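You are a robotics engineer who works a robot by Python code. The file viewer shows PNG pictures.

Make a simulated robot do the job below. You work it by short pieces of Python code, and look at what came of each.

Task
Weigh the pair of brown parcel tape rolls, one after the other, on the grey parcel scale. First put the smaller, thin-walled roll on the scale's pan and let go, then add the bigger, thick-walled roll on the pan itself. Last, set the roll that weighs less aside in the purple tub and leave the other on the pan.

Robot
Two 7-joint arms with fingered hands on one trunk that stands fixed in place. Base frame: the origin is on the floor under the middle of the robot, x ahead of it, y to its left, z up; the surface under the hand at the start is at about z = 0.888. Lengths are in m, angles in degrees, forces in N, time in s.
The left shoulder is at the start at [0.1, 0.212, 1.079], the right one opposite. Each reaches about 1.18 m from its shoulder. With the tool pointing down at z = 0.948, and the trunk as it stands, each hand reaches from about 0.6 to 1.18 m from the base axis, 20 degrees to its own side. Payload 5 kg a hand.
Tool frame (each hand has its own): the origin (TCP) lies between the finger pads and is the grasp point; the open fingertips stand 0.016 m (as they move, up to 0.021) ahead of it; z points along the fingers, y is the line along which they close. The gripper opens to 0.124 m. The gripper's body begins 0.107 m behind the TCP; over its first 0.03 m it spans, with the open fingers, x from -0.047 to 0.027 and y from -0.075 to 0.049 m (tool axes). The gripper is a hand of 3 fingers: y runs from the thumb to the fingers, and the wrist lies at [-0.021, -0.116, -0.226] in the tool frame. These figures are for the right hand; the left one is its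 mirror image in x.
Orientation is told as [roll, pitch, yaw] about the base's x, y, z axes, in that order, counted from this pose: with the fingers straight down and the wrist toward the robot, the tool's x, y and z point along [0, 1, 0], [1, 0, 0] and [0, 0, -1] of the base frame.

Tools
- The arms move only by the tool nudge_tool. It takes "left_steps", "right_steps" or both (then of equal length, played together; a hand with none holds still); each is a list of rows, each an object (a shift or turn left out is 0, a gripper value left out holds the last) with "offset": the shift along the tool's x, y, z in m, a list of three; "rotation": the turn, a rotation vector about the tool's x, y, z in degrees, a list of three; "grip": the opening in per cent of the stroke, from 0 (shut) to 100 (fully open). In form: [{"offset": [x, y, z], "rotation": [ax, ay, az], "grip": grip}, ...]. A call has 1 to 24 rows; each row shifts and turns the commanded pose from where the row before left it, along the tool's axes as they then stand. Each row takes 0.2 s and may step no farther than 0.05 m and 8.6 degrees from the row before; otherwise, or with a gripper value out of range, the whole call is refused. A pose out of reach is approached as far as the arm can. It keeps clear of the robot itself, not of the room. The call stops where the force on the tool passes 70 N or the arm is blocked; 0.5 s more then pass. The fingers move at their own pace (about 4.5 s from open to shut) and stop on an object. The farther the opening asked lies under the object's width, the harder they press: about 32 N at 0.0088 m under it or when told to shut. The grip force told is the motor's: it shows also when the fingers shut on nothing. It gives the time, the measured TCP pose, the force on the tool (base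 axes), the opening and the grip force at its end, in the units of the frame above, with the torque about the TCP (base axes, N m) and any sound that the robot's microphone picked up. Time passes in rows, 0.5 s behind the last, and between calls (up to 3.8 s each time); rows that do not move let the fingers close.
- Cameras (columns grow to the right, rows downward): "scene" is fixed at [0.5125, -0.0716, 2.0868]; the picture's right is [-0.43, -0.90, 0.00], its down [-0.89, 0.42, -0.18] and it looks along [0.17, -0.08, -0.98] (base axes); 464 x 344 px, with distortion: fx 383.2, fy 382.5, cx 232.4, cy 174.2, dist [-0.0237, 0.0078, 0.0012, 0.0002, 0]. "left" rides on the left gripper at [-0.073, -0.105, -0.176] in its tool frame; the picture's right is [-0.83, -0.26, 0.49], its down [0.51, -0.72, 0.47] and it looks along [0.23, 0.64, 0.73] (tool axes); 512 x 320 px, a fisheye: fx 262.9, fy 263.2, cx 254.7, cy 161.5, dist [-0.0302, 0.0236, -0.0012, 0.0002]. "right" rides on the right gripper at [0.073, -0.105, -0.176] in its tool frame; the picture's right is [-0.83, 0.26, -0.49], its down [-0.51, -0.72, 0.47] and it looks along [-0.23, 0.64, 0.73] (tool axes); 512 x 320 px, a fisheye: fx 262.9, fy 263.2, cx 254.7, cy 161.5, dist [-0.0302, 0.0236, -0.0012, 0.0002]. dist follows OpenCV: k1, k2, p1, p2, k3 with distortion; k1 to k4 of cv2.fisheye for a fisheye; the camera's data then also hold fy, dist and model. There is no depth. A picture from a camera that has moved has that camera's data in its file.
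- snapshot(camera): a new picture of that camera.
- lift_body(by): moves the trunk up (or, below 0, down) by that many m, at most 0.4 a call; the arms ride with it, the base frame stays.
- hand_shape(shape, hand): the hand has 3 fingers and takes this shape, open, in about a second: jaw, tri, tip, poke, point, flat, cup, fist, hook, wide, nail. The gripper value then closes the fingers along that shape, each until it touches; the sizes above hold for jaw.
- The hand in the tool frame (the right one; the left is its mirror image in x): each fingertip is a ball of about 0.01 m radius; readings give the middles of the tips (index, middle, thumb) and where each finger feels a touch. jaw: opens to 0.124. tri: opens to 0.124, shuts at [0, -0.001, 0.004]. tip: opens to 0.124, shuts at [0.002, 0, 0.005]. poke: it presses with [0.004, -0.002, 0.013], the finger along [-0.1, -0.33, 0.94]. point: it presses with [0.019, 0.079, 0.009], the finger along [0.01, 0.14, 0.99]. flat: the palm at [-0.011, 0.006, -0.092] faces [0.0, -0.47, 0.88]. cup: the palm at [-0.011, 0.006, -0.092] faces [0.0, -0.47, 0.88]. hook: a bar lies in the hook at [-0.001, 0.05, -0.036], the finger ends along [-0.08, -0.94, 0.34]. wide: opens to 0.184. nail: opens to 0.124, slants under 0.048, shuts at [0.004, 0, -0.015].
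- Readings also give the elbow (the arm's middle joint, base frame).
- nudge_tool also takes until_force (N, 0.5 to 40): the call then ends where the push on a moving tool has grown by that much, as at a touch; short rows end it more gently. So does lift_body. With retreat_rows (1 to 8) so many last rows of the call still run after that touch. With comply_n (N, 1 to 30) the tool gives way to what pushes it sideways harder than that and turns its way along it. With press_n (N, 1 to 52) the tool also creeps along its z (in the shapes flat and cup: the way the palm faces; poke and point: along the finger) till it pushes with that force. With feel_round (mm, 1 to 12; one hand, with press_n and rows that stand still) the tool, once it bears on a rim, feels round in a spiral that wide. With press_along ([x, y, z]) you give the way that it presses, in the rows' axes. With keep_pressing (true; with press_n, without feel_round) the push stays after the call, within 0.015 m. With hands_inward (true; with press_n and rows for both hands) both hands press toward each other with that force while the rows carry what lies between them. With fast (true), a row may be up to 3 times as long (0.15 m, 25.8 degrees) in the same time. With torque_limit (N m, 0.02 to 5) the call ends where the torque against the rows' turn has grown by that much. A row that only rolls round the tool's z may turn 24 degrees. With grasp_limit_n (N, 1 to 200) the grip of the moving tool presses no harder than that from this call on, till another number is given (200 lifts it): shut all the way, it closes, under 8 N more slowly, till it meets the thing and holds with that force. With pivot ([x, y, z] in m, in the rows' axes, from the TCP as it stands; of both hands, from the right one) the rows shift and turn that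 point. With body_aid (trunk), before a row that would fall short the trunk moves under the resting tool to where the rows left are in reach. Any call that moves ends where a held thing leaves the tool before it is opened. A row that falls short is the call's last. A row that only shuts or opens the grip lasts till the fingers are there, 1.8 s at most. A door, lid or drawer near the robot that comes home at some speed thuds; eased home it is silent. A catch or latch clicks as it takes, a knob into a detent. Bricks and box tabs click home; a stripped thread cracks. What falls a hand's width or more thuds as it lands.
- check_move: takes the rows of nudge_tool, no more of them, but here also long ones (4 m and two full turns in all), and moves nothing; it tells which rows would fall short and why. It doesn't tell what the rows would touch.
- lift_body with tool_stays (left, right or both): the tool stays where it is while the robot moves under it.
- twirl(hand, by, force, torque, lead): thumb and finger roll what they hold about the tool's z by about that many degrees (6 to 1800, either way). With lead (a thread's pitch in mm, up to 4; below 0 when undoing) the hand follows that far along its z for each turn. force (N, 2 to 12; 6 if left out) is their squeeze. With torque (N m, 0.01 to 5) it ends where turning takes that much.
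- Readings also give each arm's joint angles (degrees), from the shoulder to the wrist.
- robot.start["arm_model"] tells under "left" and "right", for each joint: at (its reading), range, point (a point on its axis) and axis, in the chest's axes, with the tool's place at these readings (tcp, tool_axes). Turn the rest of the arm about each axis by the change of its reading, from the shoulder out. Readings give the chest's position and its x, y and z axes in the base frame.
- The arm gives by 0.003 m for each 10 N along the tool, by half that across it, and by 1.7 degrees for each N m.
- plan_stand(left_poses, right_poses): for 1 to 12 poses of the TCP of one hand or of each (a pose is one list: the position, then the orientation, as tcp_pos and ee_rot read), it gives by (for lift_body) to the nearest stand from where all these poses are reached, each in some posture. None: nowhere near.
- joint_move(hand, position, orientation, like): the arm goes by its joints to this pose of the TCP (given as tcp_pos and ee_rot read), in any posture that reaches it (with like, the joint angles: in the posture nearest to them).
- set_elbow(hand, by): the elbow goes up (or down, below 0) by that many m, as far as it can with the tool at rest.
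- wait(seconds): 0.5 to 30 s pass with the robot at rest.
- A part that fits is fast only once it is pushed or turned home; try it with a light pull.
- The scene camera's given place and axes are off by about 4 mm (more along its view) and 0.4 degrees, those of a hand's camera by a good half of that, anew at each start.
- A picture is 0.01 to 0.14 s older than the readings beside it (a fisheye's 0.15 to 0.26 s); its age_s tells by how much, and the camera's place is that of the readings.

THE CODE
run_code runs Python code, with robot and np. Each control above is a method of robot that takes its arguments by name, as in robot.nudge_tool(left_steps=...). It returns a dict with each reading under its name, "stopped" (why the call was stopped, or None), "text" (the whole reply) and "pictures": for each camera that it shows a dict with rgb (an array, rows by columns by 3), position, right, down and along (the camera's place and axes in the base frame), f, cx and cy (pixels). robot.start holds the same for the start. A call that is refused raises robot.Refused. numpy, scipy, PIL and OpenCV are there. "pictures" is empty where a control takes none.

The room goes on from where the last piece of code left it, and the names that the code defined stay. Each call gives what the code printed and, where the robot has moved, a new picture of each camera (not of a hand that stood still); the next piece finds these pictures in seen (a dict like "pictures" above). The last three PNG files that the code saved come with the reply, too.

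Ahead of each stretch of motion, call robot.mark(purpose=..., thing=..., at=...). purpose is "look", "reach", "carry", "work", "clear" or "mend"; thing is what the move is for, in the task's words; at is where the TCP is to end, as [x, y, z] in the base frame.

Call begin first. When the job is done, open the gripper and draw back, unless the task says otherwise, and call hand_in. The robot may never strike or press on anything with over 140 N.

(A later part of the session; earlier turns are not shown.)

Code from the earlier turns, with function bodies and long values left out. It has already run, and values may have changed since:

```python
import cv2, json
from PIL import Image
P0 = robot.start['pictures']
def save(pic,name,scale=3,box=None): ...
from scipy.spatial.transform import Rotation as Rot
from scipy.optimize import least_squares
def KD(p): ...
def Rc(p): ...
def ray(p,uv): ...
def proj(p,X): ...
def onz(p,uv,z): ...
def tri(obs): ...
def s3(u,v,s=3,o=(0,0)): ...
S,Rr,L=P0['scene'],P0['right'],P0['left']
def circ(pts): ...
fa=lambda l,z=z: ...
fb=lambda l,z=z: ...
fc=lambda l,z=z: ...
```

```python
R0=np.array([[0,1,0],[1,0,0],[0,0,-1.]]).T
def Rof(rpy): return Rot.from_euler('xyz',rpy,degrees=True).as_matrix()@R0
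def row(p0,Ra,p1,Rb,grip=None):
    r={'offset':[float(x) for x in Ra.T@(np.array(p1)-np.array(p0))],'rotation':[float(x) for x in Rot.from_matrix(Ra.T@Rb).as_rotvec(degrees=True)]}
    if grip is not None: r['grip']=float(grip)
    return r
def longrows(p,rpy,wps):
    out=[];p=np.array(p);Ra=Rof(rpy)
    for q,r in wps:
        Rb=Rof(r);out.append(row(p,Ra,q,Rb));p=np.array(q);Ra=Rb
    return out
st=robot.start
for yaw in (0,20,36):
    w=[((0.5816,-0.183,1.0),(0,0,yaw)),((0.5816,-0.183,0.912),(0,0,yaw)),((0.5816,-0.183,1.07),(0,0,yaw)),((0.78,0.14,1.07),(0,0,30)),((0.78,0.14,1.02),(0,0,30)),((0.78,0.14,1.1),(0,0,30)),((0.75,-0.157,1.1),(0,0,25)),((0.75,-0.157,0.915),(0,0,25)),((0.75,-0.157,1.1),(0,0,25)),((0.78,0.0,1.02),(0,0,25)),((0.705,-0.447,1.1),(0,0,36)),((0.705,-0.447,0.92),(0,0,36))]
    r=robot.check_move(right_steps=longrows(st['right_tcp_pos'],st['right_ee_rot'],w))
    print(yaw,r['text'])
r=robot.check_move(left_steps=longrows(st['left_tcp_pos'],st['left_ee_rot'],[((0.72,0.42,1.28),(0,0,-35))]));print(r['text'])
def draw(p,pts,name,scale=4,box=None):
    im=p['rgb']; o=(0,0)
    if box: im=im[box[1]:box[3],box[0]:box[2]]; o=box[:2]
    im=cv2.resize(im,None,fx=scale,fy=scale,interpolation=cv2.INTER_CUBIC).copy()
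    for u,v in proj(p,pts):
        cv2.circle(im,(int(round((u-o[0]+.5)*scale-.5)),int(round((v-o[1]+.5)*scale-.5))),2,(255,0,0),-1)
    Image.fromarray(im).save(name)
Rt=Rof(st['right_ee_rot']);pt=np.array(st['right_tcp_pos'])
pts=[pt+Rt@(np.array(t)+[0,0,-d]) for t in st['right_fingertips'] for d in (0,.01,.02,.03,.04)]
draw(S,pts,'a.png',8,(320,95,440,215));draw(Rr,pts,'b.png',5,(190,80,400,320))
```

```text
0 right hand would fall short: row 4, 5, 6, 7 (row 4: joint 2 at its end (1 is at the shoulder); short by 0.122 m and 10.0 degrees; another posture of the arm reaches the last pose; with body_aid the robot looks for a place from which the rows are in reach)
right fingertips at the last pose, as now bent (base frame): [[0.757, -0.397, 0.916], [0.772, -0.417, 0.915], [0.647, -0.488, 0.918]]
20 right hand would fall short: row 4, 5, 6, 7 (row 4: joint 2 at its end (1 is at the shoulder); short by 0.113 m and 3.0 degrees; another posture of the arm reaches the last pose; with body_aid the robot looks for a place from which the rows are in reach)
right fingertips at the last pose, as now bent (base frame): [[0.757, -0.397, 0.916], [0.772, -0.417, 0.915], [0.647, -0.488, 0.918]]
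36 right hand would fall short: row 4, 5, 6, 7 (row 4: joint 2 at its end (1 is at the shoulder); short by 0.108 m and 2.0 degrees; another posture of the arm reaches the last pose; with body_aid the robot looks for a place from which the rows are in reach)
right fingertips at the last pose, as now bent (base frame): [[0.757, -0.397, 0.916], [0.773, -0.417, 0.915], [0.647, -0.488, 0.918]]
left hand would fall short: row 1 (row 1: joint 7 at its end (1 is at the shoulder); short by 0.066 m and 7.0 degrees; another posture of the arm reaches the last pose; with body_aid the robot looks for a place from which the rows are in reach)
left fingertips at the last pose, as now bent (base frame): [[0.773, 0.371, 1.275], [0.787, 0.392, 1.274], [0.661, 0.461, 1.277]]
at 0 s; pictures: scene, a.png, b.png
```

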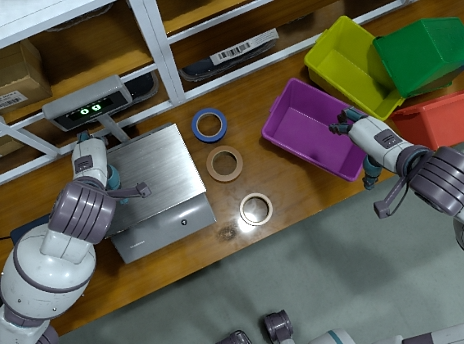

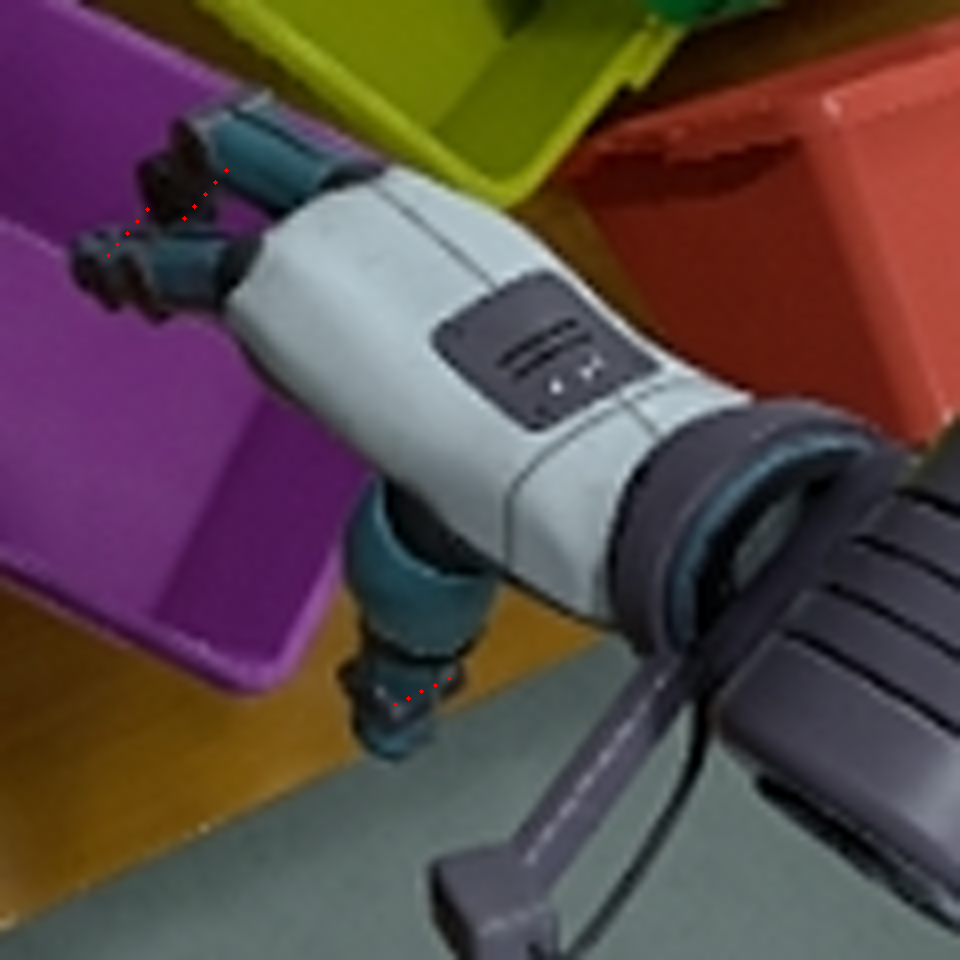

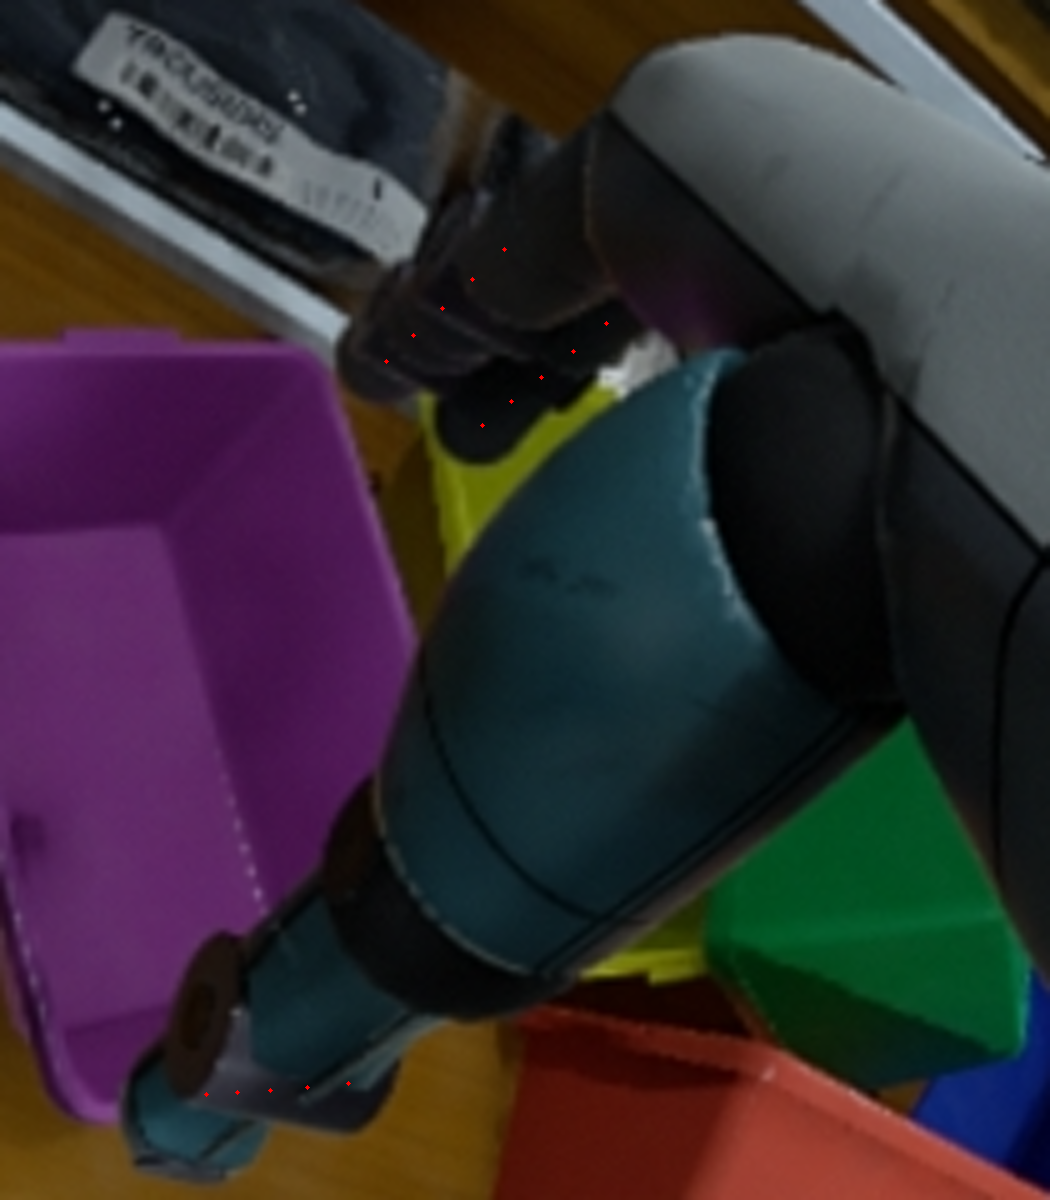

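```python
AM=st['arm_model']
Cp=np.array(st['chest position']);Ca=np.array(st['chest axes']).T
def fk(side,q,Cp=Cp,Ca=Ca):
    m=AM[side];R=np.eye(3);t=np.zeros(3);pts=[];axs=[]
    for i in range(7):
        a=np.array(m['axis'][i]);a/=np.linalg.norm(a);p=np.array(m['point'][i])
        pts.append(Cp+Ca@(R@p+t));axs.append(Ca@R@a)
        Ri=Rot.from_rotvec(a*np.radians(q[i]-m['at'][i])).as_matrix()
        t=R@(p-Ri@p)+t;R=R@Ri
    return Cp+Ca@(R@np.array(m['tcp'])+t),Ca@R@np.array(m['tool_axes']).T,np.array(pts),np.array(axs)
np.set_printoptions(precision=4,suppress=True,linewidth=160)
print(fk('right',st['right_joint angles'])[:3]);print(fk('left',st['left_joint angles'])[:3])
def ik(side,p,rpy,q0,w=1e-4,ez=None):
    rg=np.array(AM[side]['range']);Rt=Rof(rpy);q0=np.clip(np.array(q0,float),rg[:,0]+1,rg[:,1]-1)
    def f(q):
        P,R,pts,_=fk(side,q)
        return np.r_[P-p,0.3*Rot.from_matrix(Rt.T@R).as_rotvec(),w*np.radians(q-q0)*10,[] if ez is None else [0.05*(pts[3,2]-ez)]]
    s=least_squares(f,q0,bounds=(rg[:,0],rg[:,1]));return s.x,np.linalg.norm(s.fun[:6])
for name,p,rpy in [('thin',(0.5816,-0.183,0.915),(0,0,30)),('thin up',(0.5816,-0.183,1.05),(0,0,30)),('panR',(0.76,0.0,1.07),(0,0,30)),('panL',(0.78,0.14,1.07),(0,0,30)),('thick',(0.75,-0.157,0.915),(0,0,25)),('tub',(0.705,-0.447,0.92),(0,0,36)),('tub up',(0.705,-0.447,1.1),(0,0,36))]:
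    for ez in (1.0,1.1,1.2,1.3):
        for q0 in (st['right_joint angles'],[141,31,60,91,109,-107,127],[90,60,60,100,109,-90,100]):
            q,e=ik('right',np.array(p),rpy,q0,ez=ez)
            if e<0.002: print(name,ez,q.round(0),round(e,4),fk('right',q)[2][3].round(3))
```

```text
(array([ 0.5782, -0.3906,  1.286 ]), array([[ 0.0001,  0.9999,  0.0015],
       [ 1.    , -0.    ,  0.0001],
       [ 0.0002,  0.0015, -0.9999]]), array([[ 0.1006, -0.1285,  1.0802],
       [ 0.1005, -0.2122,  1.0802],
       [ 0.0934, -0.3357,  1.1531],
       [ 0.1063, -0.6142,  1.3419],
       [ 0.2253, -0.5674,  1.4119],
       [ 0.4622, -0.4119,  1.5114],
       [ 0.4954, -0.4119,  1.4675]]))
(array([0.7794, 0.0991, 1.2486]), array([[ 0.001 ,  0.9999,  0.0006],
       [ 1.    , -0.0011, -0.0013],
       [-0.0012,  0.0006, -0.9999]]), array([[0.1006, 0.1274, 1.0802],
       [0.1006, 0.2112, 1.0802],
       [0.2189, 0.2863, 1.111 ],
       [0.5062, 0.4354, 1.2044],
       [0.5769, 0.347 , 1.2963],
       [0.6635, 0.1209, 1.474 ],
       [0.6965, 0.1208, 1.43  ]]))
thin 1.0 [-66. 111. 114. 138.  73. -72.  40.] 0.0 [ 0.299 -0.648  1.051]
thin 1.0 [ 99.  66. -49. 138.  71. -79.  37.] 0.0 [ 0.309 -0.636  0.997]
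thin 1.0 [ 99.  65. -49. 138.  71. -79.  37.] 0.0 [ 0.309 -0.636  0.996]
thin 1.1 [-46. 109.  91. 138.  74. -65.  42.] 0.0 [ 0.29  -0.652  1.107]
thin 1.1 [129.  71. -83. 138.  74. -67.  41.] 0.0 [ 0.292 -0.652  1.093]
thin 1.1 [128.  71. -82. 138.  74. -67.  41.] 0.0 [ 0.292 -0.652  1.091]
thin 1.2 [-13. 113.  55. 138.  76. -52.  46.] 0.0 [ 0.277 -0.641  1.202]
thin 1.2 [ 164.   68. -122.  138.   76.  -54.   46.] 0.0 [ 0.278 -0.644  1.192]
thin 1.2 [ 163.   68. -121.  138.   76.  -54.   45.] 0.0 [ 0.278 -0.644  1.19 ]
thin 1.3 [  6. 123.  31. 138.  77. -39.  51.] 0.0 [ 0.266 -0.605  1.3  ]
thin 1.3 [ 170.   66. -129.  138.   76.  -51.   47.] 0.0003 [ 0.275 -0.638  1.215]
thin 1.3 [ 170.   66. -129.  138.   76.  -51.   47.] 0.0003 [ 0.275 -0.638  1.215]
thin up 1.0 [-66. 120. 135. 132.  85. -91.  38.] 0.0 [ 0.358 -0.616  1.049]
thin up 1.0 [105.  54. -32. 132.  82. -99.  37.] 0.0 [ 0.387 -0.588  0.998]
thin up 1.0 [105.  54. -32. 132.  82. -99.  37.] 0.0 [ 0.387 -0.588  0.998]
thin up 1.1 [-51. 114. 117. 132.  88. -82.  38.] 0.0 [ 0.327 -0.634  1.107]
thin up 1.1 [126.  65. -59. 132.  88. -84.  38.] 0.0 [ 0.333 -0.632  1.095]
thin up 1.1 [125.  65. -58. 132.  88. -84.  38.] 0.0 [ 0.334 -0.631  1.094]
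thin up 1.2 [-16. 113.  78. 132.  94. -67.  38.] 0.0 [ 0.277 -0.64   1.205]
thin up 1.2 [159.  68. -96. 132.  93. -69.  38.] 0.0 [ 0.284 -0.641  1.191]
thin up 1.2 [158.  68. -95. 132.  93. -69.  38.] 0.0 [ 0.285 -0.641  1.189]
thin up 1.3 [ 11. 119.  46. 132. 100. -53.  36.] 0.0 [ 0.232 -0.617  1.301]
thin up 1.3 [ 170.   67. -109.  132.   95.  -64.   38.] 0.0002 [ 0.269 -0.638  1.223]
thin up 1.3 [ 170.   67. -109.  132.   95.  -64.   38.] 0.0002 [ 0.269 -0.638  1.223]
panR 1.0 [-53. 147. 116. 104.  73. -87.  38.] 0.0007 [ 0.519 -0.446  1.101]
panR 1.0 [ 113.   24.  -43.  104.   61. -102.   31.] 0.0 [ 0.543 -0.381  1.   ]
panR 1.0 [ 113.   23.  -43.  104.   61. -102.   31.] 0.0 [ 0.543 -0.38   1.   ]
panR 1.1 [-52. 147. 115. 104.  74. -86.  38.] 0.0 [ 0.519 -0.446  1.105]
panR 1.1 [127.  33. -63. 104.  73. -87.  38.] 0.0 [ 0.521 -0.443  1.098]
panR 1.1 [127.  33. -63. 104.  73. -87.  38.] 0.0 [ 0.521 -0.443  1.097]
panR 1.2 [-36. 143.  94. 104.  84. -72.  41.] 0.0 [ 0.487 -0.469  1.204]
panR 1.2 [143.  37. -84. 104.  83. -73.  41.] 0.0 [ 0.489 -0.468  1.196]
panR 1.2 [142.  37. -84. 104.  83. -73.  41.] 0.0 [ 0.49  -0.468  1.195]
panR 1.3 [-19. 145.  73. 104.  94. -57.  41.] 0.0 [ 0.447 -0.459  1.302]
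panR 1.3 [ 159.   35. -106.  104.   93.  -58.   41.] 0.0 [ 0.45  -0.461  1.294]
panR 1.3 [ 159.   35. -106.  104.   93.  -59.   41.] 0.0 [ 0.451 -0.461  1.294]
panL 1.0 [ 114.    7.  -45.   93.   50. -104.   32.] 0.0 [ 0.573 -0.246  1.001]
panL 1.0 [ 114.    7.  -45.   93.   50. -104.   32.] 0.0 [ 0.572 -0.245  1.001]
panL 1.1 [127.  16. -64.  93.  66. -89.  41.] 0.0 [ 0.569 -0.314  1.099]
panL 1.1 [127.  16. -64.  93.  65. -89.  41.] 0.0 [ 0.569 -0.314  1.098]
panL 1.2 [141.  20. -82.  93.  78. -75.  46.] 0.0 [ 0.547 -0.344  1.197]
panL 1.2 [140.  20. -82.  93.  78. -75.  46.] 0.0 [ 0.547 -0.344  1.196]
panL 1.3 [ 155.   20. -101.   93.   90.  -61.   48.] 0.0 [ 0.51  -0.341  1.295]
panL 1.3 [ 155.   20. -101.   93.   90.  -61.   48.] 0.0 [ 0.51  -0.341  1.294]
thick 1.0 [-66. 127. 113. 115.  68. -74.  35.] 0.0 [ 0.409 -0.576  1.027]
thick 1.0 [108.  52. -60. 115.  66. -78.  33.] 0.0 [ 0.412 -0.568  0.998]
thick 1.0 [108.  52. -59. 115.  66. -78.  33.] 0.0 [ 0.412 -0.567  0.997]
thick 1.1 [-49. 124.  92. 115.  72. -64.  39.] 0.0 [ 0.4   -0.586  1.105]
thick 1.1 [129.  55. -85. 115.  72. -65.  38.] 0.0 [ 0.401 -0.586  1.096]
thick 1.1 [129.  55. -85. 115.  72. -66.  38.] 0.0 [ 0.401 -0.586  1.094]
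thick 1.2 [-28. 127.  66. 115.  78. -51.  43.] 0.0 [ 0.389 -0.575  1.202]
thick 1.2 [ 150.   54. -112.  115.   77.  -52.   43.] 0.0 [ 0.39  -0.577  1.194]
thick 1.2 [ 150.   54. -112.  115.   77.  -52.   43.] 0.0 [ 0.39  -0.577  1.193]
thick 1.3 [-11. 135.  43. 115.  84. -37.  46.] 0.0 [ 0.38  -0.534  1.3  ]
thick 1.3 [ 168.   46. -135.  115.   83.  -38.   46.] 0.0 [ 0.38  -0.538  1.294]
thick 1.3 [ 168.   46. -135.  115.   83.  -38.   46.] 0.0 [ 0.381 -0.539  1.293]
tub 1.0 [-66. 100. 112. 105.  98. -64. -13.] 0.0 [ 0.213 -0.679  1.069]
tub 1.0 [ 82.  74. -28. 105.  91. -74. -12.] 0.0 [ 0.229 -0.667  0.997]
tub 1.0 [ 81.  74. -28. 105.  91. -74. -12.] 0.0 [ 0.229 -0.667  0.996]
tub 1.1 [-32.  99.  74. 105. 103. -58. -14.] 0.0 [ 0.207 -0.679  1.111]
tub 1.1 [126.  81. -81. 105. 100. -62. -13.] 0.0 [ 0.21  -0.679  1.084]
tub 1.1 [123.  81. -78. 105. 100. -62. -13.] 0.0 [ 0.211 -0.679  1.081]
tub 1.2 [  7. 107.  26. 105. 115. -46. -19.] 0.0 [ 0.205 -0.665  1.2  ]
tub 1.2 [ 170.   79. -132.  105.  107.  -53.  -16.] 0.0001 [ 0.205 -0.676  1.146]
tub 1.2 [ 170.   79. -132.  105.  107.  -53.  -16.] 0.0001 [ 0.205 -0.676  1.146]
tub 1.3 [ 16. 120.   6. 105. 135. -34. -32.] 0.0 [ 0.218 -0.624  1.297]
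tub 1.3 [ 170.   79. -132.  105.  107.  -53.  -16.] 0.0004 [ 0.205 -0.676  1.147]
tub 1.3 [ 170.   79. -132.  105.  107.  -53.  -16.] 0.0004 [ 0.205 -0.676  1.147]
tub up 1.0 [-66. 110. 137.  98.  97. -89.  -8.] 0.0 [ 0.286 -0.654  1.066]
tub up 1.0 [ 100.   60.  -18.   98.   86. -102.   -8.] 0.0 [ 0.339 -0.62   0.998]
tub up 1.0 [ 100.   60.  -18.   98.   86. -102.   -8.] 0.0 [ 0.339 -0.62   0.998]
tub up 1.1 [-47. 106. 113.  98. 103. -82. -10.] 0.0 [ 0.259 -0.664  1.112]
tub up 1.1 [124.  73. -55.  98. 100. -85.  -9.] 0.0 [ 0.27  -0.661  1.092]
tub up 1.1 [123.  73. -54.  98. 100. -85.  -9.] 0.0 [ 0.271 -0.661  1.09 ]
tub up 1.2 [ -0. 107.  55.  98. 115. -69. -14.] 0.0 [ 0.218 -0.661  1.203]
tub up 1.2 [ 170.   74. -112.   98.  112.  -72.  -13.] 0.0 [ 0.226 -0.664  1.181]
tub up 1.2 [ 170.   74. -112.   98.  112.  -72.  -13.] 0.0 [ 0.226 -0.664  1.181]
tub up 1.3 [ 22. 118.  22.  98. 131. -57. -23.] 0.0 [ 0.192 -0.629  1.299]
tub up 1.3 [ 170.   74. -112.   98.  112.  -72.  -13.] 0.0003 [ 0.227 -0.664  1.181]
tub up 1.3 [ 170.   74. -112.   98.  112.  -72.  -13.] 0.0003 [ 0.227 -0.664  1.181]
at 0 s; pictures: none, as the robot has not moved
```

```python
qs=np.array(st['right_joint angles'])
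for zz,ez in ((1.0,1.08),(1.0,1.12),(1.04,1.1)):
    q1,e=ik('right',np.array((0.5816,-0.183,zz)),(0,0,30),[128,68,-70,134,85,-80,38],ez=ez);print(zz,ez,q1.round(1),e)
    for t in np.linspace(0,1,11):
        P,R,pts,_=fk('right',qs+(q1-qs)*t)
        print('  ',round(t,1),P.round(3),Rot.from_matrix(R@R0.T).as_euler('xyz',degrees=True).round(0),pts[3].round(3))
for tgt,yaw in (((0.74,0.36,1.30),-15),((0.74,0.36,1.30),-10),((0.74,0.36,1.28),0)):
    r=robot.check_move(left_steps=longrows(st['left_tcp_pos'],st['left_ee_rot'],[(tgt,(0,0,yaw))]));print(r['text'])
    print(ik('left',np.array(tgt),(0,0,yaw),st['left_joint angles'])[0].round(0))
    Rl=Rof((0,0,yaw))@Rof(st['left_ee_rot']).T
    c=dict(L);c['position']=np.array(tgt)+Rl@(L['position']-np.array(st['left_tcp_pos']))
    for k in('right','down','along'):c[k]=Rl@L[k]
    print(proj(c,[(0.92,0.087,1.26),(0.92,0.14,1.28),(0.92,0.03,1.28),(0.785,0.155,1.02),(0.785,0.015,1.02)]).round(0))
# thumb shape, assuming tool plane x~0
def intool(p,uv,x,pt,Rt):
    o=Rt.T@(p['position']-pt);d=Rt.T@ray(p,uv);return o+d*(x-o[0])/d[0]
Rt=Rof(st['right_ee_rot']);pt=np.array(st['right_tcp_pos'])
for n,a,b in [('tip',(390,730),(187,1118)),('ip',(400,690),(275,1050)),('mcp',(410,630),(450,900)),('base',(440,530),(800,520)),('idx',(100,268),(380,355))]:
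    X,e=tri([(S,s3(*a,8,(320,95))),(Rr,s3(*b,5,(190,80)))]);print(n,(Rt.T@(X-pt)).round(3),e,intool(Rr,s3(*b,5,(190,80)),0.002,pt,Rt).round(3))
```

```text
1.0 1.08 [122.2  67.  -62.2 135.   82.8 -78.9  38.7] 4.3925569461731076e-07
   0.0 [ 0.578 -0.391  1.286] [ 0. -0. -0.] [ 0.106 -0.614  1.342]
   0.1 [ 0.565 -0.435  1.251] [ 2. -0. -3.] [ 0.082 -0.639  1.298]
   0.2 [ 0.557 -0.462  1.209] [ 5.  0. -5.] [ 0.071 -0.659  1.251]
   0.3 [ 0.556 -0.469  1.165] [ 7.  1. -4.] [ 0.071 -0.675  1.204]
   0.4 [ 0.561 -0.458  1.123] [10.  1. -2.] [ 0.085 -0.685  1.159]
   0.5 [ 0.569 -0.431  1.087] [11.  2.  1.] [ 0.109 -0.69   1.12 ]
   0.6 [ 0.579 -0.391  1.057] [11.  1.  5.] [ 0.142 -0.69   1.09 ]
   0.7 [ 0.588 -0.342  1.035] [10.  1. 11.] [ 0.183 -0.685  1.069]
   0.8 [ 0.591 -0.288  1.02 ] [ 8.  0. 17.] [ 0.228 -0.674  1.061]
   0.9 [ 0.589 -0.234  1.009] [ 5. -0. 23.] [ 0.274 -0.659  1.064]
   1.0 [ 0.582 -0.183  1.   ] [ 0.  0. 30.] [ 0.318 -0.64   1.081]
1.0 1.12 [135.2  68.8 -76.9 135.   84.5 -73.3  39.3] 1.2868027247910488e-06
   0.0 [ 0.578 -0.391  1.286] [ 0. -0. -0.] [ 0.106 -0.614  1.342]
   0.1 [ 0.564 -0.439  1.251] [ 3. -0. -4.] [ 0.078 -0.639  1.299]
   0.2 [ 0.556 -0.467  1.21 ] [ 6. -0. -5.] [ 0.063 -0.659  1.251]
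   0.3 [ 0.555 -0.474  1.165] [ 9.  0. -5.] [ 0.062 -0.674  1.203]
   0.4 [ 0.562 -0.461  1.123] [11.  0. -3.] [ 0.075 -0.685  1.159]
   0.5 [ 0.572 -0.431  1.087] [13.  1.  0.] [ 0.101 -0.69   1.122]
   0.6 [ 0.583 -0.387  1.058] [13.  0.  5.] [ 0.136 -0.69   1.095]
   0.7 [ 0.592 -0.335  1.038] [12. -0. 11.] [ 0.177 -0.686  1.08 ]
   0.8 [ 0.594 -0.28   1.023] [10. -1. 17.] [ 0.221 -0.677  1.08 ]
   0.9 [ 0.591 -0.227  1.011] [ 5. -1. 24.] [ 0.264 -0.663  1.093]
   1.0 [ 0.582 -0.183  1.   ] [-0.  0. 30.] [ 0.303 -0.646  1.119]
1.04 1.1 [127.4  65.8 -62.2 132.8  87.1 -81.4  38.3] 7.250376419453355e-07
   0.0 [ 0.578 -0.391  1.286] [ 0. -0. -0.] [ 0.106 -0.614  1.342]
   0.1 [ 0.563 -0.436  1.255] [ 3. -0. -3.] [ 0.081 -0.64   1.297]
   0.2 [ 0.553 -0.462  1.217] [ 6. -0. -5.] [ 0.068 -0.66   1.249]
   0.3 [ 0.551 -0.469  1.177] [ 9.  0. -4.] [ 0.07  -0.676  1.201]
   0.4 [ 0.556 -0.458  1.139] [11.  1. -2.] [ 0.084 -0.686  1.156]
   0.5 [ 0.565 -0.43   1.106] [13.  1.  1.] [ 0.111 -0.69   1.117]
   0.6 [ 0.576 -0.39   1.081] [13.  1.  6.] [ 0.147 -0.69   1.089]
   0.7 [ 0.585 -0.34   1.064] [12.  0. 11.] [ 0.19  -0.684  1.072]
   0.8 [ 0.59  -0.286  1.053] [10. -0. 17.] [ 0.236 -0.672  1.068]
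   0.9 [ 0.588 -0.232  1.046] [ 6. -0. 24.] [ 0.283 -0.656  1.078]
   1.0 [ 0.582 -0.183  1.04 ] [ 0. -0. 30.] [ 0.326 -0.635  1.1  ]
every row is in reach
left fingertips at the last pose, as now bent (base frame): [[0.806, 0.332, 1.295], [0.812, 0.356, 1.294], [0.67, 0.378, 1.297]]
[ 140.   51.  -50.   86.  -98.  106. -163.]
[[340.  18.]
 [313.  25.]
 [358.  -9.]
 [397. 168.]
 [438. 120.]]
every row is in reach
left fingertips at the last pose, as now bent (base frame): [[0.808, 0.338, 1.295], [0.812, 0.363, 1.294], [0.669, 0.372, 1.297]]
[ 141.   52.  -52.   87. -100.  107. -158.]
[[357.  16.]
 [329.  23.]
 [378. -10.]
 [405. 173.]
 [450. 127.]]
every row is in reach
left fingertips at the last pose, as now bent (base frame): [[0.811, 0.35, 1.275], [0.811, 0.375, 1.274], [0.668, 0.359, 1.277]]
[ 141.   53.  -54.   91. -104.  107. -148.]
[[390.   5.]
 [358.   8.]
 [416. -20.]
 [420. 179.]
 [475. 139.]]
tip [ 0.006 -0.077 -0.006] [array([ 0.6, -0.2]), array([-1.7, -0.8])] [ 0.002 -0.077 -0.   ]
ip [ 0.008 -0.069 -0.031] [array([ 0.7, -0.2]), array([-2. , -1.2])] [ 0.002 -0.067 -0.021]
mcp [ 0.013 -0.058 -0.07 ] [array([ 1.2, -0.1]), array([-3.5, -2.5])] [ 0.002 -0.051 -0.055]
base [ 0.018 -0.04  -0.12 ] [array([ 0.3, -0. ]), array([-1. , -0.7])] [ 0.002 -0.023 -0.105]
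idx [0.012 0.069 0.001] [array([ 0.4, -0.3]), array([-1. , -0.3])] [0.002 0.095 0.027]
at 0 s; pictures: scene
```

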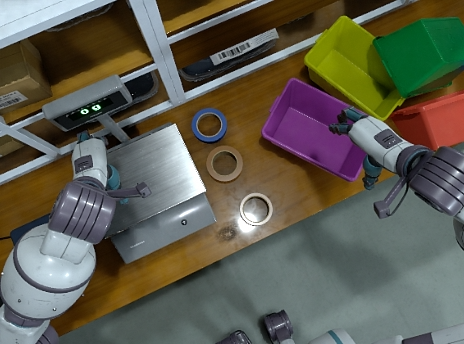

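```python
print('red c1',tri([(S,s3(1175,335)),(Rr,s3(883,845))]))
print('red c2',tri([(S,s3(1272,315)),(Rr,s3(1027,870))]))
print('green',tri([(S,s3(1210,293)),(Rr,s3(1000,812))]),tri([(S,s3(1335,187)),(Rr,s3(1170,790))]))
print('yellow near',tri([(S,s3(1152,362)),(Rr,s3(915,828))]))
for z_ in (1.0,1.1,1.15):print(z_,onz(S,s3(1315,440),z_),onz(Rr,s3(1200,958),z_))
q1,e=ik('right',np.array((0.5816,-0.183,1.10)),(0,0,30),[140,66,-75,130,92,-78,38],ez=1.16);print(q1.round(1),e)
for t in np.linspace(0,1,11):
    P,R,pts,_=fk('right',qs+(q1-qs)*t)
    print('  ',round(t,1),P.round(3),Rot.from_matrix(R@R0.T).as_euler('xyz',degrees=True).round(0),pts[3].round(3))
for tgt,rpy in (((0.74,0.36,1.36),(0,0,-15)),((0.74,0.36,1.30),(0,-12,-15)),((0.74,0.36,1.33),(0,-8,-15))):
    r=robot.check_move(left_steps=longrows(st['left_tcp_pos'],st['left_ee_rot'],[(tgt,rpy)]));print(r['text'])
    print(ik('left',np.array(tgt),rpy,st['left_joint angles'])[0].round(0))
    Rl=Rof(rpy)@Rof(st['left_ee_rot']).T
    c=dict(L);c['position']=np.array(tgt)+Rl@(L['position']-np.array(st['left_tcp_pos']))
    for k in('right','down','along'):c[k]=Rl@L[k]
    print(proj(c,[(0.92,0.087,1.26),(0.92,0.14,1.28),(0.92,0.03,1.28),(0.785,0.155,1.02),(0.785,0.015,1.02)]).round(0).tolist())
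```

```text
red c1 (array([ 0.6852, -0.7316,  0.8778]), [array([-2.2, -0. ]), array([1.8, 1.6])])
red c2 (array([ 0.6359, -0.7235,  1.0684]), [array([-1.3, -0.4]), array([0.9, 1.3])])
green (array([ 0.6775, -0.6907,  1.0604]), [array([0.7, 0.1]), array([-0.5, -0.7])]) (array([ 0.7054, -0.7924,  1.1417]), [array([-0.4, -0.2]), array([0.3, 0.4])])
yellow near (array([ 0.6375, -0.6031,  1.0736]), [array([2.3, 0.2]), array([-2. , -2.3])])
1.0 [ 0.5116 -0.7417  1.    ] [ 0.6354 -1.0821  1.    ]
1.1 [ 0.5116 -0.6801  1.1   ] [ 0.6003 -0.9159  1.1   ]
1.15 [ 0.5117 -0.6492  1.15  ] [ 0.5828 -0.8328  1.15  ]
[144.   65.2 -73.3 128.7  94.6 -80.5  37.4] 3.5893777561775107e-07
   0.0 [ 0.578 -0.391  1.286] [ 0. -0. -0.] [ 0.106 -0.614  1.342]
   0.1 [ 0.559 -0.439  1.261] [ 4. -1. -4.] [ 0.075 -0.64   1.296]
   0.2 [ 0.547 -0.467  1.228] [ 8. -1. -5.] [ 0.06  -0.661  1.245]
   0.3 [ 0.545 -0.474  1.193] [12. -1. -5.] [ 0.061 -0.676  1.195]
   0.4 [ 0.552 -0.46   1.16 ] [15. -1. -2.] [ 0.079 -0.686  1.15 ]
   0.5 [ 0.563 -0.429  1.135] [17. -1.  2.] [ 0.109 -0.691  1.114]
   0.6 [ 0.576 -0.385  1.117] [17. -1.  7.] [ 0.15  -0.689  1.092]
   0.7 [ 0.586 -0.333  1.108] [16. -1. 13.] [ 0.196 -0.682  1.085]
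   0.8 [ 0.59  -0.278  1.104] [12. -2. 19.] [ 0.243 -0.67   1.095]
   0.9 [ 0.588 -0.227  1.102] [ 7. -1. 25.] [ 0.285 -0.653  1.12 ]
   1.0 [ 0.582 -0.183  1.1  ] [-0. -0. 30.] [ 0.319 -0.632  1.16 ]
every row is in reach
left fingertips at the last pose, as now bent (base frame): [[0.806, 0.332, 1.355], [0.812, 0.356, 1.354], [0.67, 0.378, 1.357]]
[ 147.   47.  -51.   78.  -99.  110. -165.]
[[351.0, 46.0], [326.0, 55.0], [368.0, 20.0], [398.0, 181.0], [436.0, 137.0]]
every row is in reach
left fingertips at the last pose, as now bent (base frame): [[0.805, 0.332, 1.31], [0.812, 0.356, 1.309], [0.672, 0.377, 1.282]]
[ 136.   57.  -47.   95.  -99.   95. -160.]
[[353.0, 45.0], [327.0, 52.0], [370.0, 19.0], [414.0, 196.0], [455.0, 147.0]]
every row is in reach
left fingertips at the last pose, as now bent (base frame): [[0.806, 0.332, 1.335], [0.812, 0.356, 1.334], [0.671, 0.378, 1.317]]
[ 141.   53.  -48.   88.  -99.  101. -162.]
[[355.0, 51.0], [329.0, 58.0], [372.0, 25.0], [409.0, 194.0], [449.0, 147.0]]
at 0 s; pictures: scene
```

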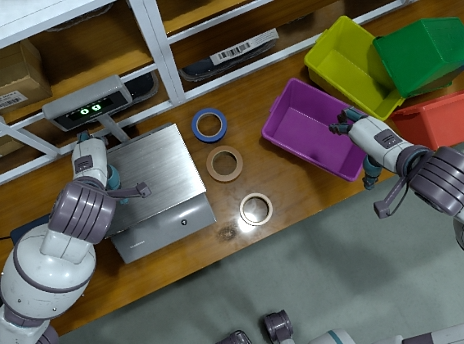

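```python
THIN=np.array([0.5816,-0.183]);THICK=np.array([0.7498,-0.1575])
robot.mark(purpose='reach',thing='smaller, thin-walled roll',at=[0.5816,-0.183,0.916])
last=robot.joint_move(hand='right',position=[0.5816,-0.183,1.10],orientation=[0,0,30],like=[float(x) for x in q1])
print(last['text'])
```

```text
time: 6.4
left_tcp_pos: [0.7798, 0.1009, 1.2481]
left_ee_rot: [0.0, 0.0, 0.0]
left_wrist_force: [0.5, -0.2, 0.0]
left_torque: [0.01, -0.03, 0.01]
left_opening: 0.1235
left_gripper_force: 0.0
left_shape: jaw
left_fingertips: [[-0.0088, 0.0706, 0.0033], [0.0155, 0.0713, 0.0043], [-0.0003, -0.0722, 0.0019]]
left_joint angles: [141.5, 31.7, -60.4, 91.6, -109.0, 107.2, -127.9]
left_elbow: [0.5045, 0.4337, 1.2054]
right_tcp_pos: [0.5811, -0.1819, 1.0994]
right_ee_rot: [-0.1, 0.0, 29.9]
right_wrist_force: [-0.4, 0.7, -0.4]
right_torque: [-0.01, 0.01, 0.02]
right_opening: 0.1237
right_gripper_force: 0.1
right_shape: jaw
right_fingertips: [[0.0087, 0.0713, 0.0038], [-0.0159, 0.0721, 0.0052], [-0.0005, -0.0718, 0.0018]]
right_joint angles: [143.9, 65.1, -72.7, 128.6, 94.7, -80.8, 37.4]
right_elbow: [0.3169, -0.6318, 1.1563]
trunk travel left (down, up): [-0.268, 0.296]
chest position: [0.0858, -0.0002, 1.0913]
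chest axes: [[0.8032, 0.0, -0.5957], [0.0, 1.0, 0.0], [0.5957, 0.0, 0.8032]]
at 6 s; pictures: scene, right
```

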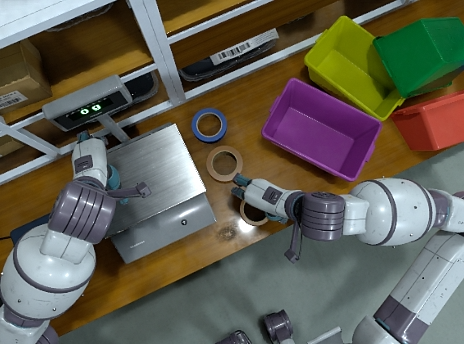

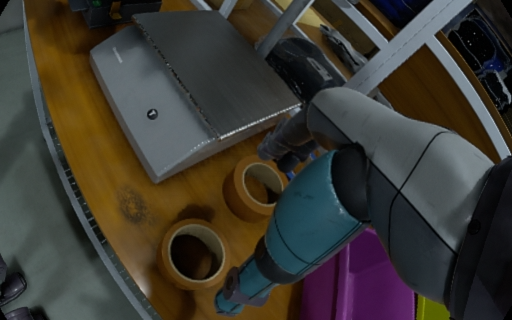

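```python
P1=dict(seen)
def ring(c,d,z,n=36):
    a=np.linspace(0,2*np.pi,n,endpoint=False);return np.c_[c[0]+d/2*np.cos(a),c[1]+d/2*np.sin(a),np.full(n,z)]
pts=np.r_[ring(THIN,.098,.936),ring(THIN,.076,.936),ring(THICK,.1125,.936),ring(THICK,.076,.936),ring(THICK,.1125,.888,24),[[0.687,-0.069,0.995],[0.908,-0.071,0.995],[0.688,0.244,0.995]]]
draw(P1['right'],pts,'a.png',6,(130,90,320,310))
print('pan near right',tri([(P1['right'],(220,138.5)),(Rr,s3(194,399)),(L,s3(1337,773))]))
save(P1['scene'],'b.png',5,(240,0,464,200))
def path(p0,rpy0,wps,vmax=0.04,blend=0.04,grip=None,amax=0.012,rotspan=(0,1),vend=0.0):
    """smooth rows through waypoints [pos...], end orientation rpy1 given as wps[-1][1]"""
    P=[np.array(p0,float)]+[np.array(w,float) for w in wps[0]];rpy1=wps[1]
    pts=[P[0]]
    for i in range(1,len(P)-1):
        a,b,c=P[i-1],P[i],P[i+1]
        bl=blend[i-1] if np.ndim(blend) else blend
        d=min(bl,np.linalg.norm(b-a)*(0.95 if i==1 else .5),np.linalg.norm(c-b)*(0.95 if i==len(P)-2 else .5))
        s=b+(a-b)/np.linalg.norm(a-b)*d;e=b+(c-b)/np.linalg.norm(c-b)*d
        pts+=[(1-t)**2*s+2*t*(1-t)*b+t*t*e for t in np.linspace(0,1,15)]
    pts.append(P[-1]);pts=np.array(pts)
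    s=np.r_[0,np.cumsum(np.linalg.norm(np.diff(pts,axis=0),axis=1))];Ls=s[-1]
    g=np.linspace(0,Ls,2001);gm=(g[1:]+g[:-1])/2
    v=np.minimum(vmax,np.minimum(np.sqrt(2*amax*gm),np.sqrt(vend**2+2*amax*(Ls-gm))))
    T=np.r_[0,np.cumsum(np.diff(g)/v)];n=int(np.ceil(T[-1]))
    ss=np.interp(np.linspace(0,T[-1],n+1),T,g)
    Q=np.stack([np.interp(ss,s,pts[:,k]) for k in range(3)],1)
    Ra=Rof(rpy0);rv=Rot.from_matrix(Ra.T@Rof(rpy1)).as_rotvec()
    fr=np.clip((ss/Ls-rotspan[0])/(rotspan[1]-rotspan[0]),0,1)
    Rs=[Ra@Rot.from_rotvec(rv*f).as_matrix() for f in fr]
    return [row(Q[i],Rs[i],Q[i+1],Rs[i+1],grip) for i in range(n)],Q
def pad(a,b):
    n=max(len(a),len(b));return a+[{'offset':[0,0,0]}]*(n-len(a)),b+[{'offset':[0,0,0]}]*(n-len(b))
def brief(r,side='right'):
    print('stopped',r['stopped'])
    print('\n'.join(l for l in r['text'].split('\n') if not l.startswith('left_' if side=='right' else 'right_') and not l.startswith('chest') and not l.startswith('trunk')))
w=[((0.5816,-0.183,0.916),(0,0,30)),((0.5816,-0.183,1.07),(0,0,30)),((0.785,0.155,1.07),(0,0,30)),((0.785,0.155,1.02),(0,0,30)),((0.785,0.155,1.1),(0,0,30)),((0.75,-0.157,1.1),(0,0,25)),((0.75,-0.157,0.915),(0,0,25)),((0.75,-0.157,1.1),(0,0,25)),((0.785,0.015,1.02),(0,0,25)),((0.785,0.155,1.12),(0,0,30)),((0.705,-0.447,1.12),(0,0,36)),((0.705,-0.447,0.92),(0,0,36))]
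print(robot.check_move(right_steps=longrows(last['right_tcp_pos'],last['right_ee_rot'],w))['text'])
```

```text
pan near right (array([ 0.687 , -0.0699,  0.9915]), [array([-0.4, -0. ]), array([ 0.4, -0.4]), array([0.2, 0.4])])
right hand would fall short: row 3, 4, 5, 6, 10, 11 (row 3: the arm would meet the other arm; short by 0.044 m and 0.0 degrees; another posture of the arm reaches the last pose; with body_aid the robot looks for a place from which the rows are in reach)
right fingertips at the last pose, as now bent (base frame): [[0.758, -0.398, 0.916], [0.773, -0.418, 0.915], [0.648, -0.49, 0.918]]
at 6 s; pictures: scene, a.png, b.png
```

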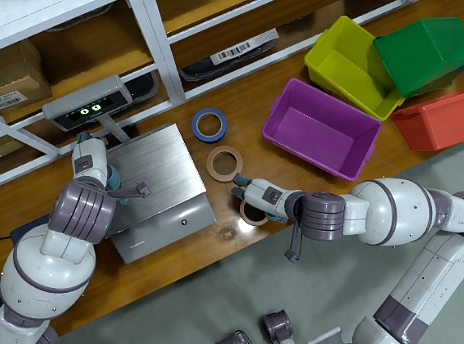

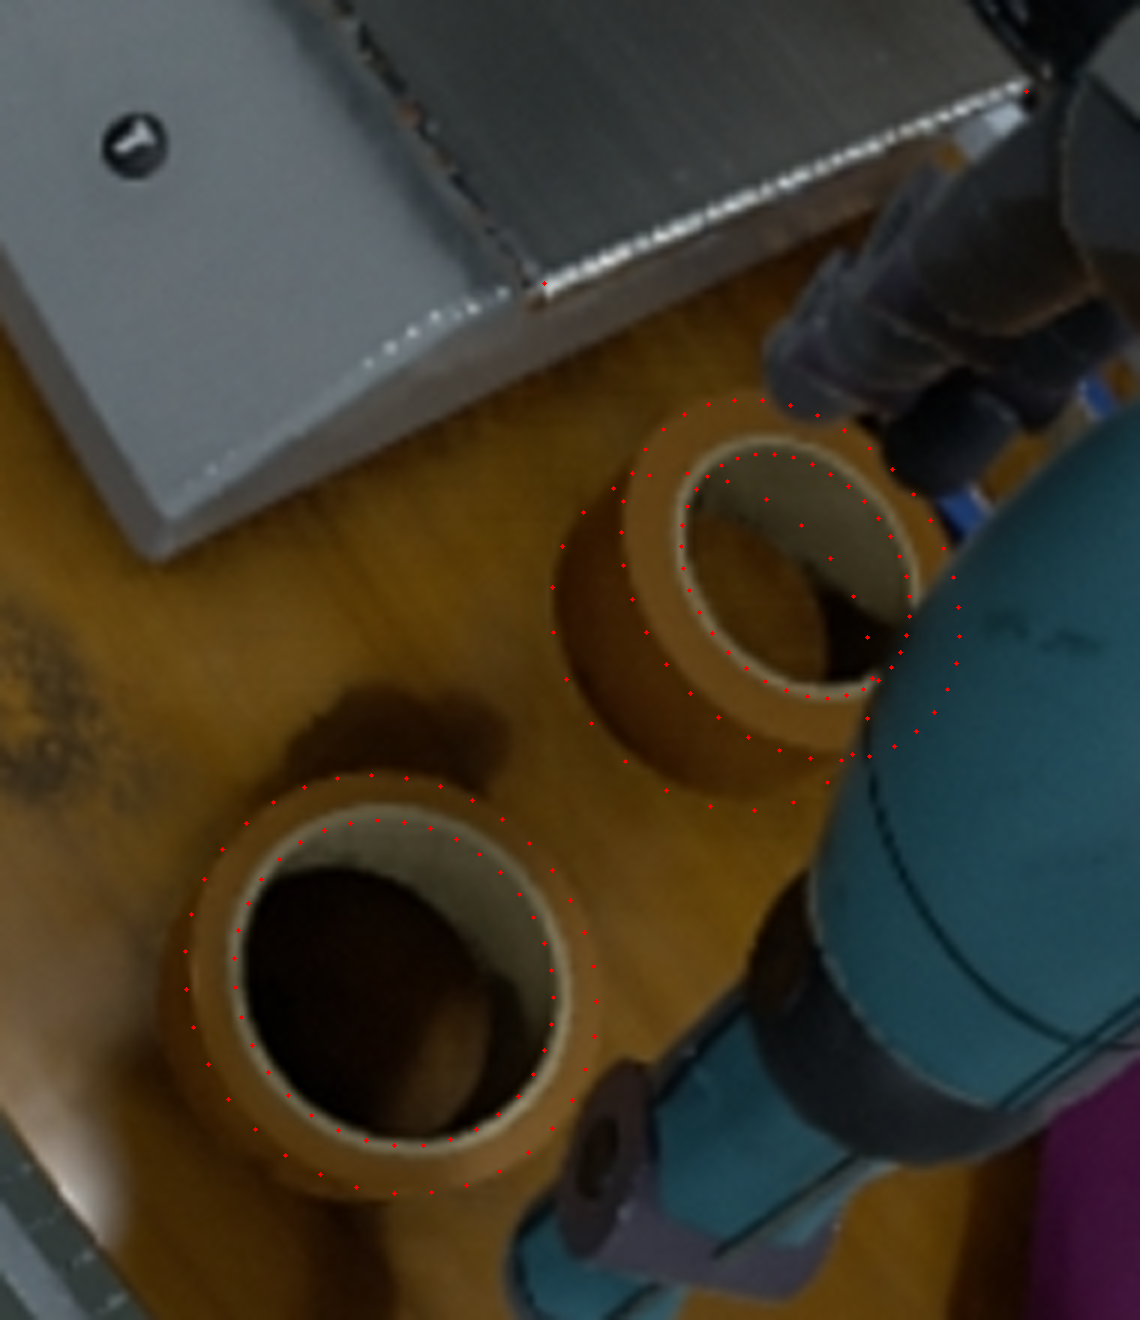

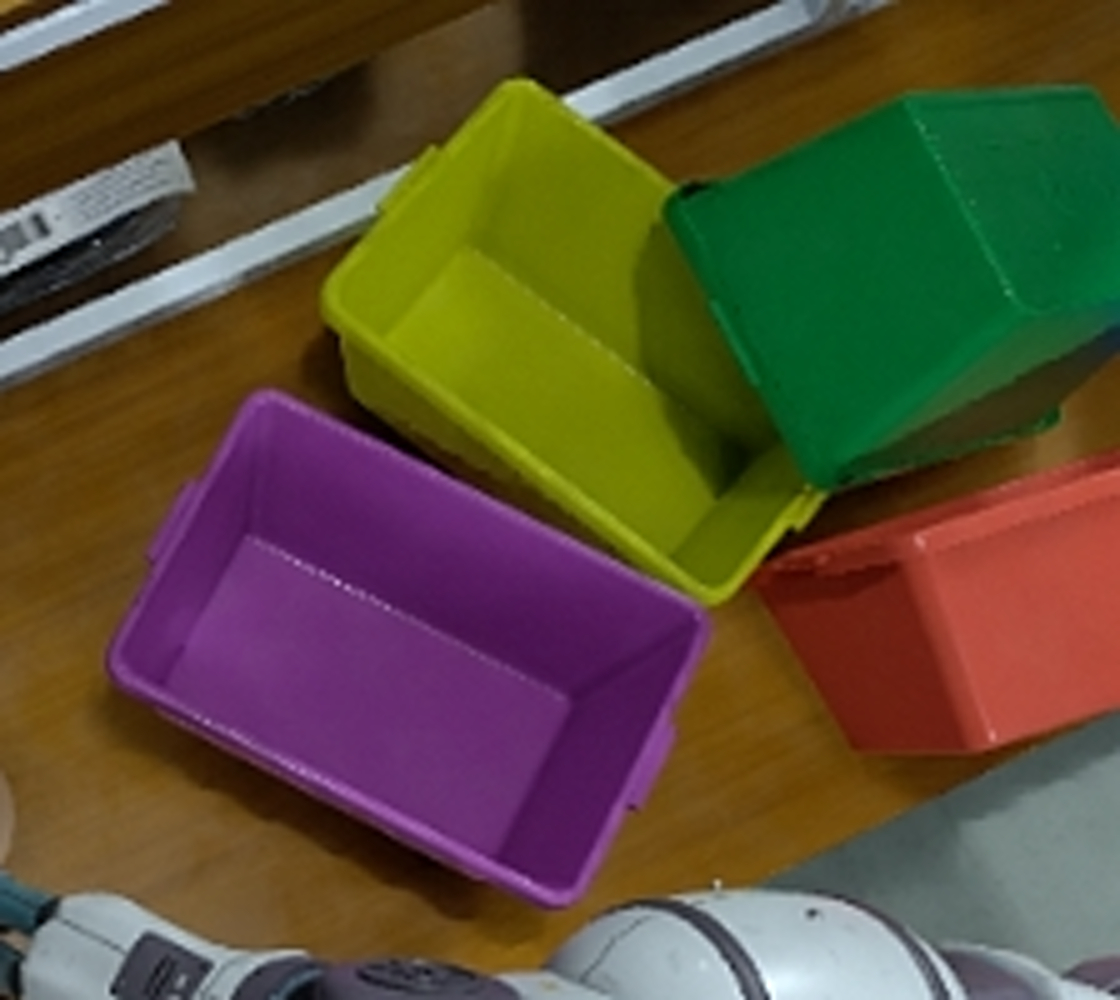

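```python
THIN=np.array([0.5824,-0.1826]);THICK=np.array([0.7508,-0.157])
g1=np.r_[THIN,0.916]+0.002*Rof((0,0,30))[:,0]
rr,Q=path(last['right_tcp_pos'],last['right_ee_rot'],([g1],(0,0,30)),vmax=0.03,amax=0.007)
lr,_=path(last['left_tcp_pos'],last['left_ee_rot'],([(0.73,0.38,1.33)],(0,-8,-15)),vmax=0.04,amax=0.012)
rr,lr=pad(rr,lr);print(len(rr))
c=robot.check_move(right_steps=rr,left_steps=lr);print(c['text'])
assert 'every row' in c['text']
robot.mark(purpose='reach',thing='smaller, thin-walled roll',at=g1.tolist())
last=robot.nudge_tool(right_steps=rr,left_steps=lr)
print(last['stopped'],last['text'])
```

```text
11
every row is in reach
left fingertips at the last pose, as now bent (base frame): [[0.796, 0.352, 1.335], [0.802, 0.376, 1.334], [0.661, 0.398, 1.317]]
right fingertips at the last pose, as now bent (base frame): [[0.639, -0.138, 0.913], [0.652, -0.16, 0.911], [0.519, -0.218, 0.915]]
None time: 9.1
left_tcp_pos: [0.7296, 0.3773, 1.3294]
left_ee_rot: [0.1, -8.1, -15.0]
left_wrist_force: [-0.4, 0.1, -0.1]
left_torque: [0.0, 0.0, -0.02]
left_opening: 0.1235
left_gripper_force: 0.1
left_shape: jaw
left_fingertips: [[-0.0088, 0.0706, 0.0033], [0.0155, 0.0713, 0.0043], [-0.0003, -0.0722, 0.0019]]
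left_joint angles: [147.0, 57.1, -57.2, 88.5, -93.8, 97.2, -162.9]
left_elbow: [0.3616, 0.5972, 1.1973]
right_tcp_pos: [0.5824, -0.1819, 0.9154]
right_ee_rot: [0.0, 0.0, 29.9]
right_wrist_force: [0.7, 0.9, 0.7]
right_torque: [0.0, 0.02, 0.0]
right_opening: 0.1237
right_gripper_force: 0.0
right_shape: jaw
right_fingertips: [[0.0087, 0.0713, 0.0038], [-0.0159, 0.0721, 0.0052], [-0.0005, -0.0718, 0.0018]]
right_joint angles: [129.4, 70.4, -82.7, 137.9, 74.2, -67.1, 41.7]
right_elbow: [0.294, -0.6519, 1.0915]
left joints allow a turn about the tool's z of: [0.0, -70.0]
right joints allow a turn about the tool's z of: [120.0, -220.0]
trunk travel left (down, up): [-0.268, 0.296]
chest position: [0.0851, 0.0009, 1.089]
chest axes: [[0.8029, 0.0001, -0.5961], [-0.0001, 1.0, 0.0001], [0.5961, -0.0001, 0.8029]]
at 9 s; pictures: scene, right, left
```

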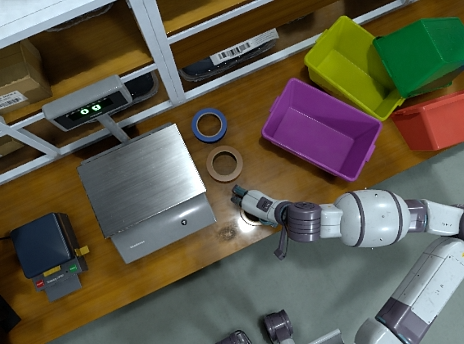

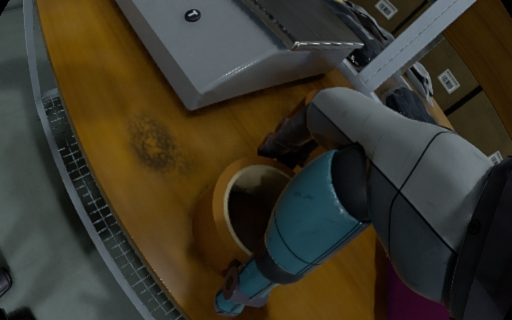

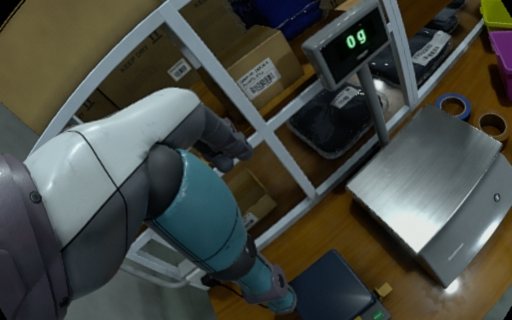

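```python
P2=dict(seen)
last=robot.nudge_tool(right_steps=[{'grip':68}],grasp_limit_n=15)
brief(last)
```

```text
stopped None
time: 10.8
right_tcp_pos: [0.5825, -0.182, 0.9153]
right_ee_rot: [-0.1, -0.1, 29.9]
right_wrist_force: [0.0, 0.2, 0.8]
right_mean force: [0.02, 0.08, 0.17]
right_torque: [0.0, -0.03, 0.02]
right_opening: 0.1013
right_gripper_force: 15.0
right_shape: jaw
right_fingertips: [[0.0091, 0.0564, 0.0065], [-0.0165, 0.0562, 0.0046], [0.0004, -0.056, 0.005]]
right_touch: [[0.0054, 0.0481, 0.0066], [-0.015, 0.0484, 0.0045], [-0.0002, -0.047, 0.0039]]
right_joint angles: [129.3, 70.4, -82.7, 137.9, 74.2, -67.1, 41.7]
right_elbow: [0.2947, -0.6503, 1.0918]
right joints allow a turn about the tool's z of: [120.0, -220.0]
at 11 s; pictures: scene, right
```

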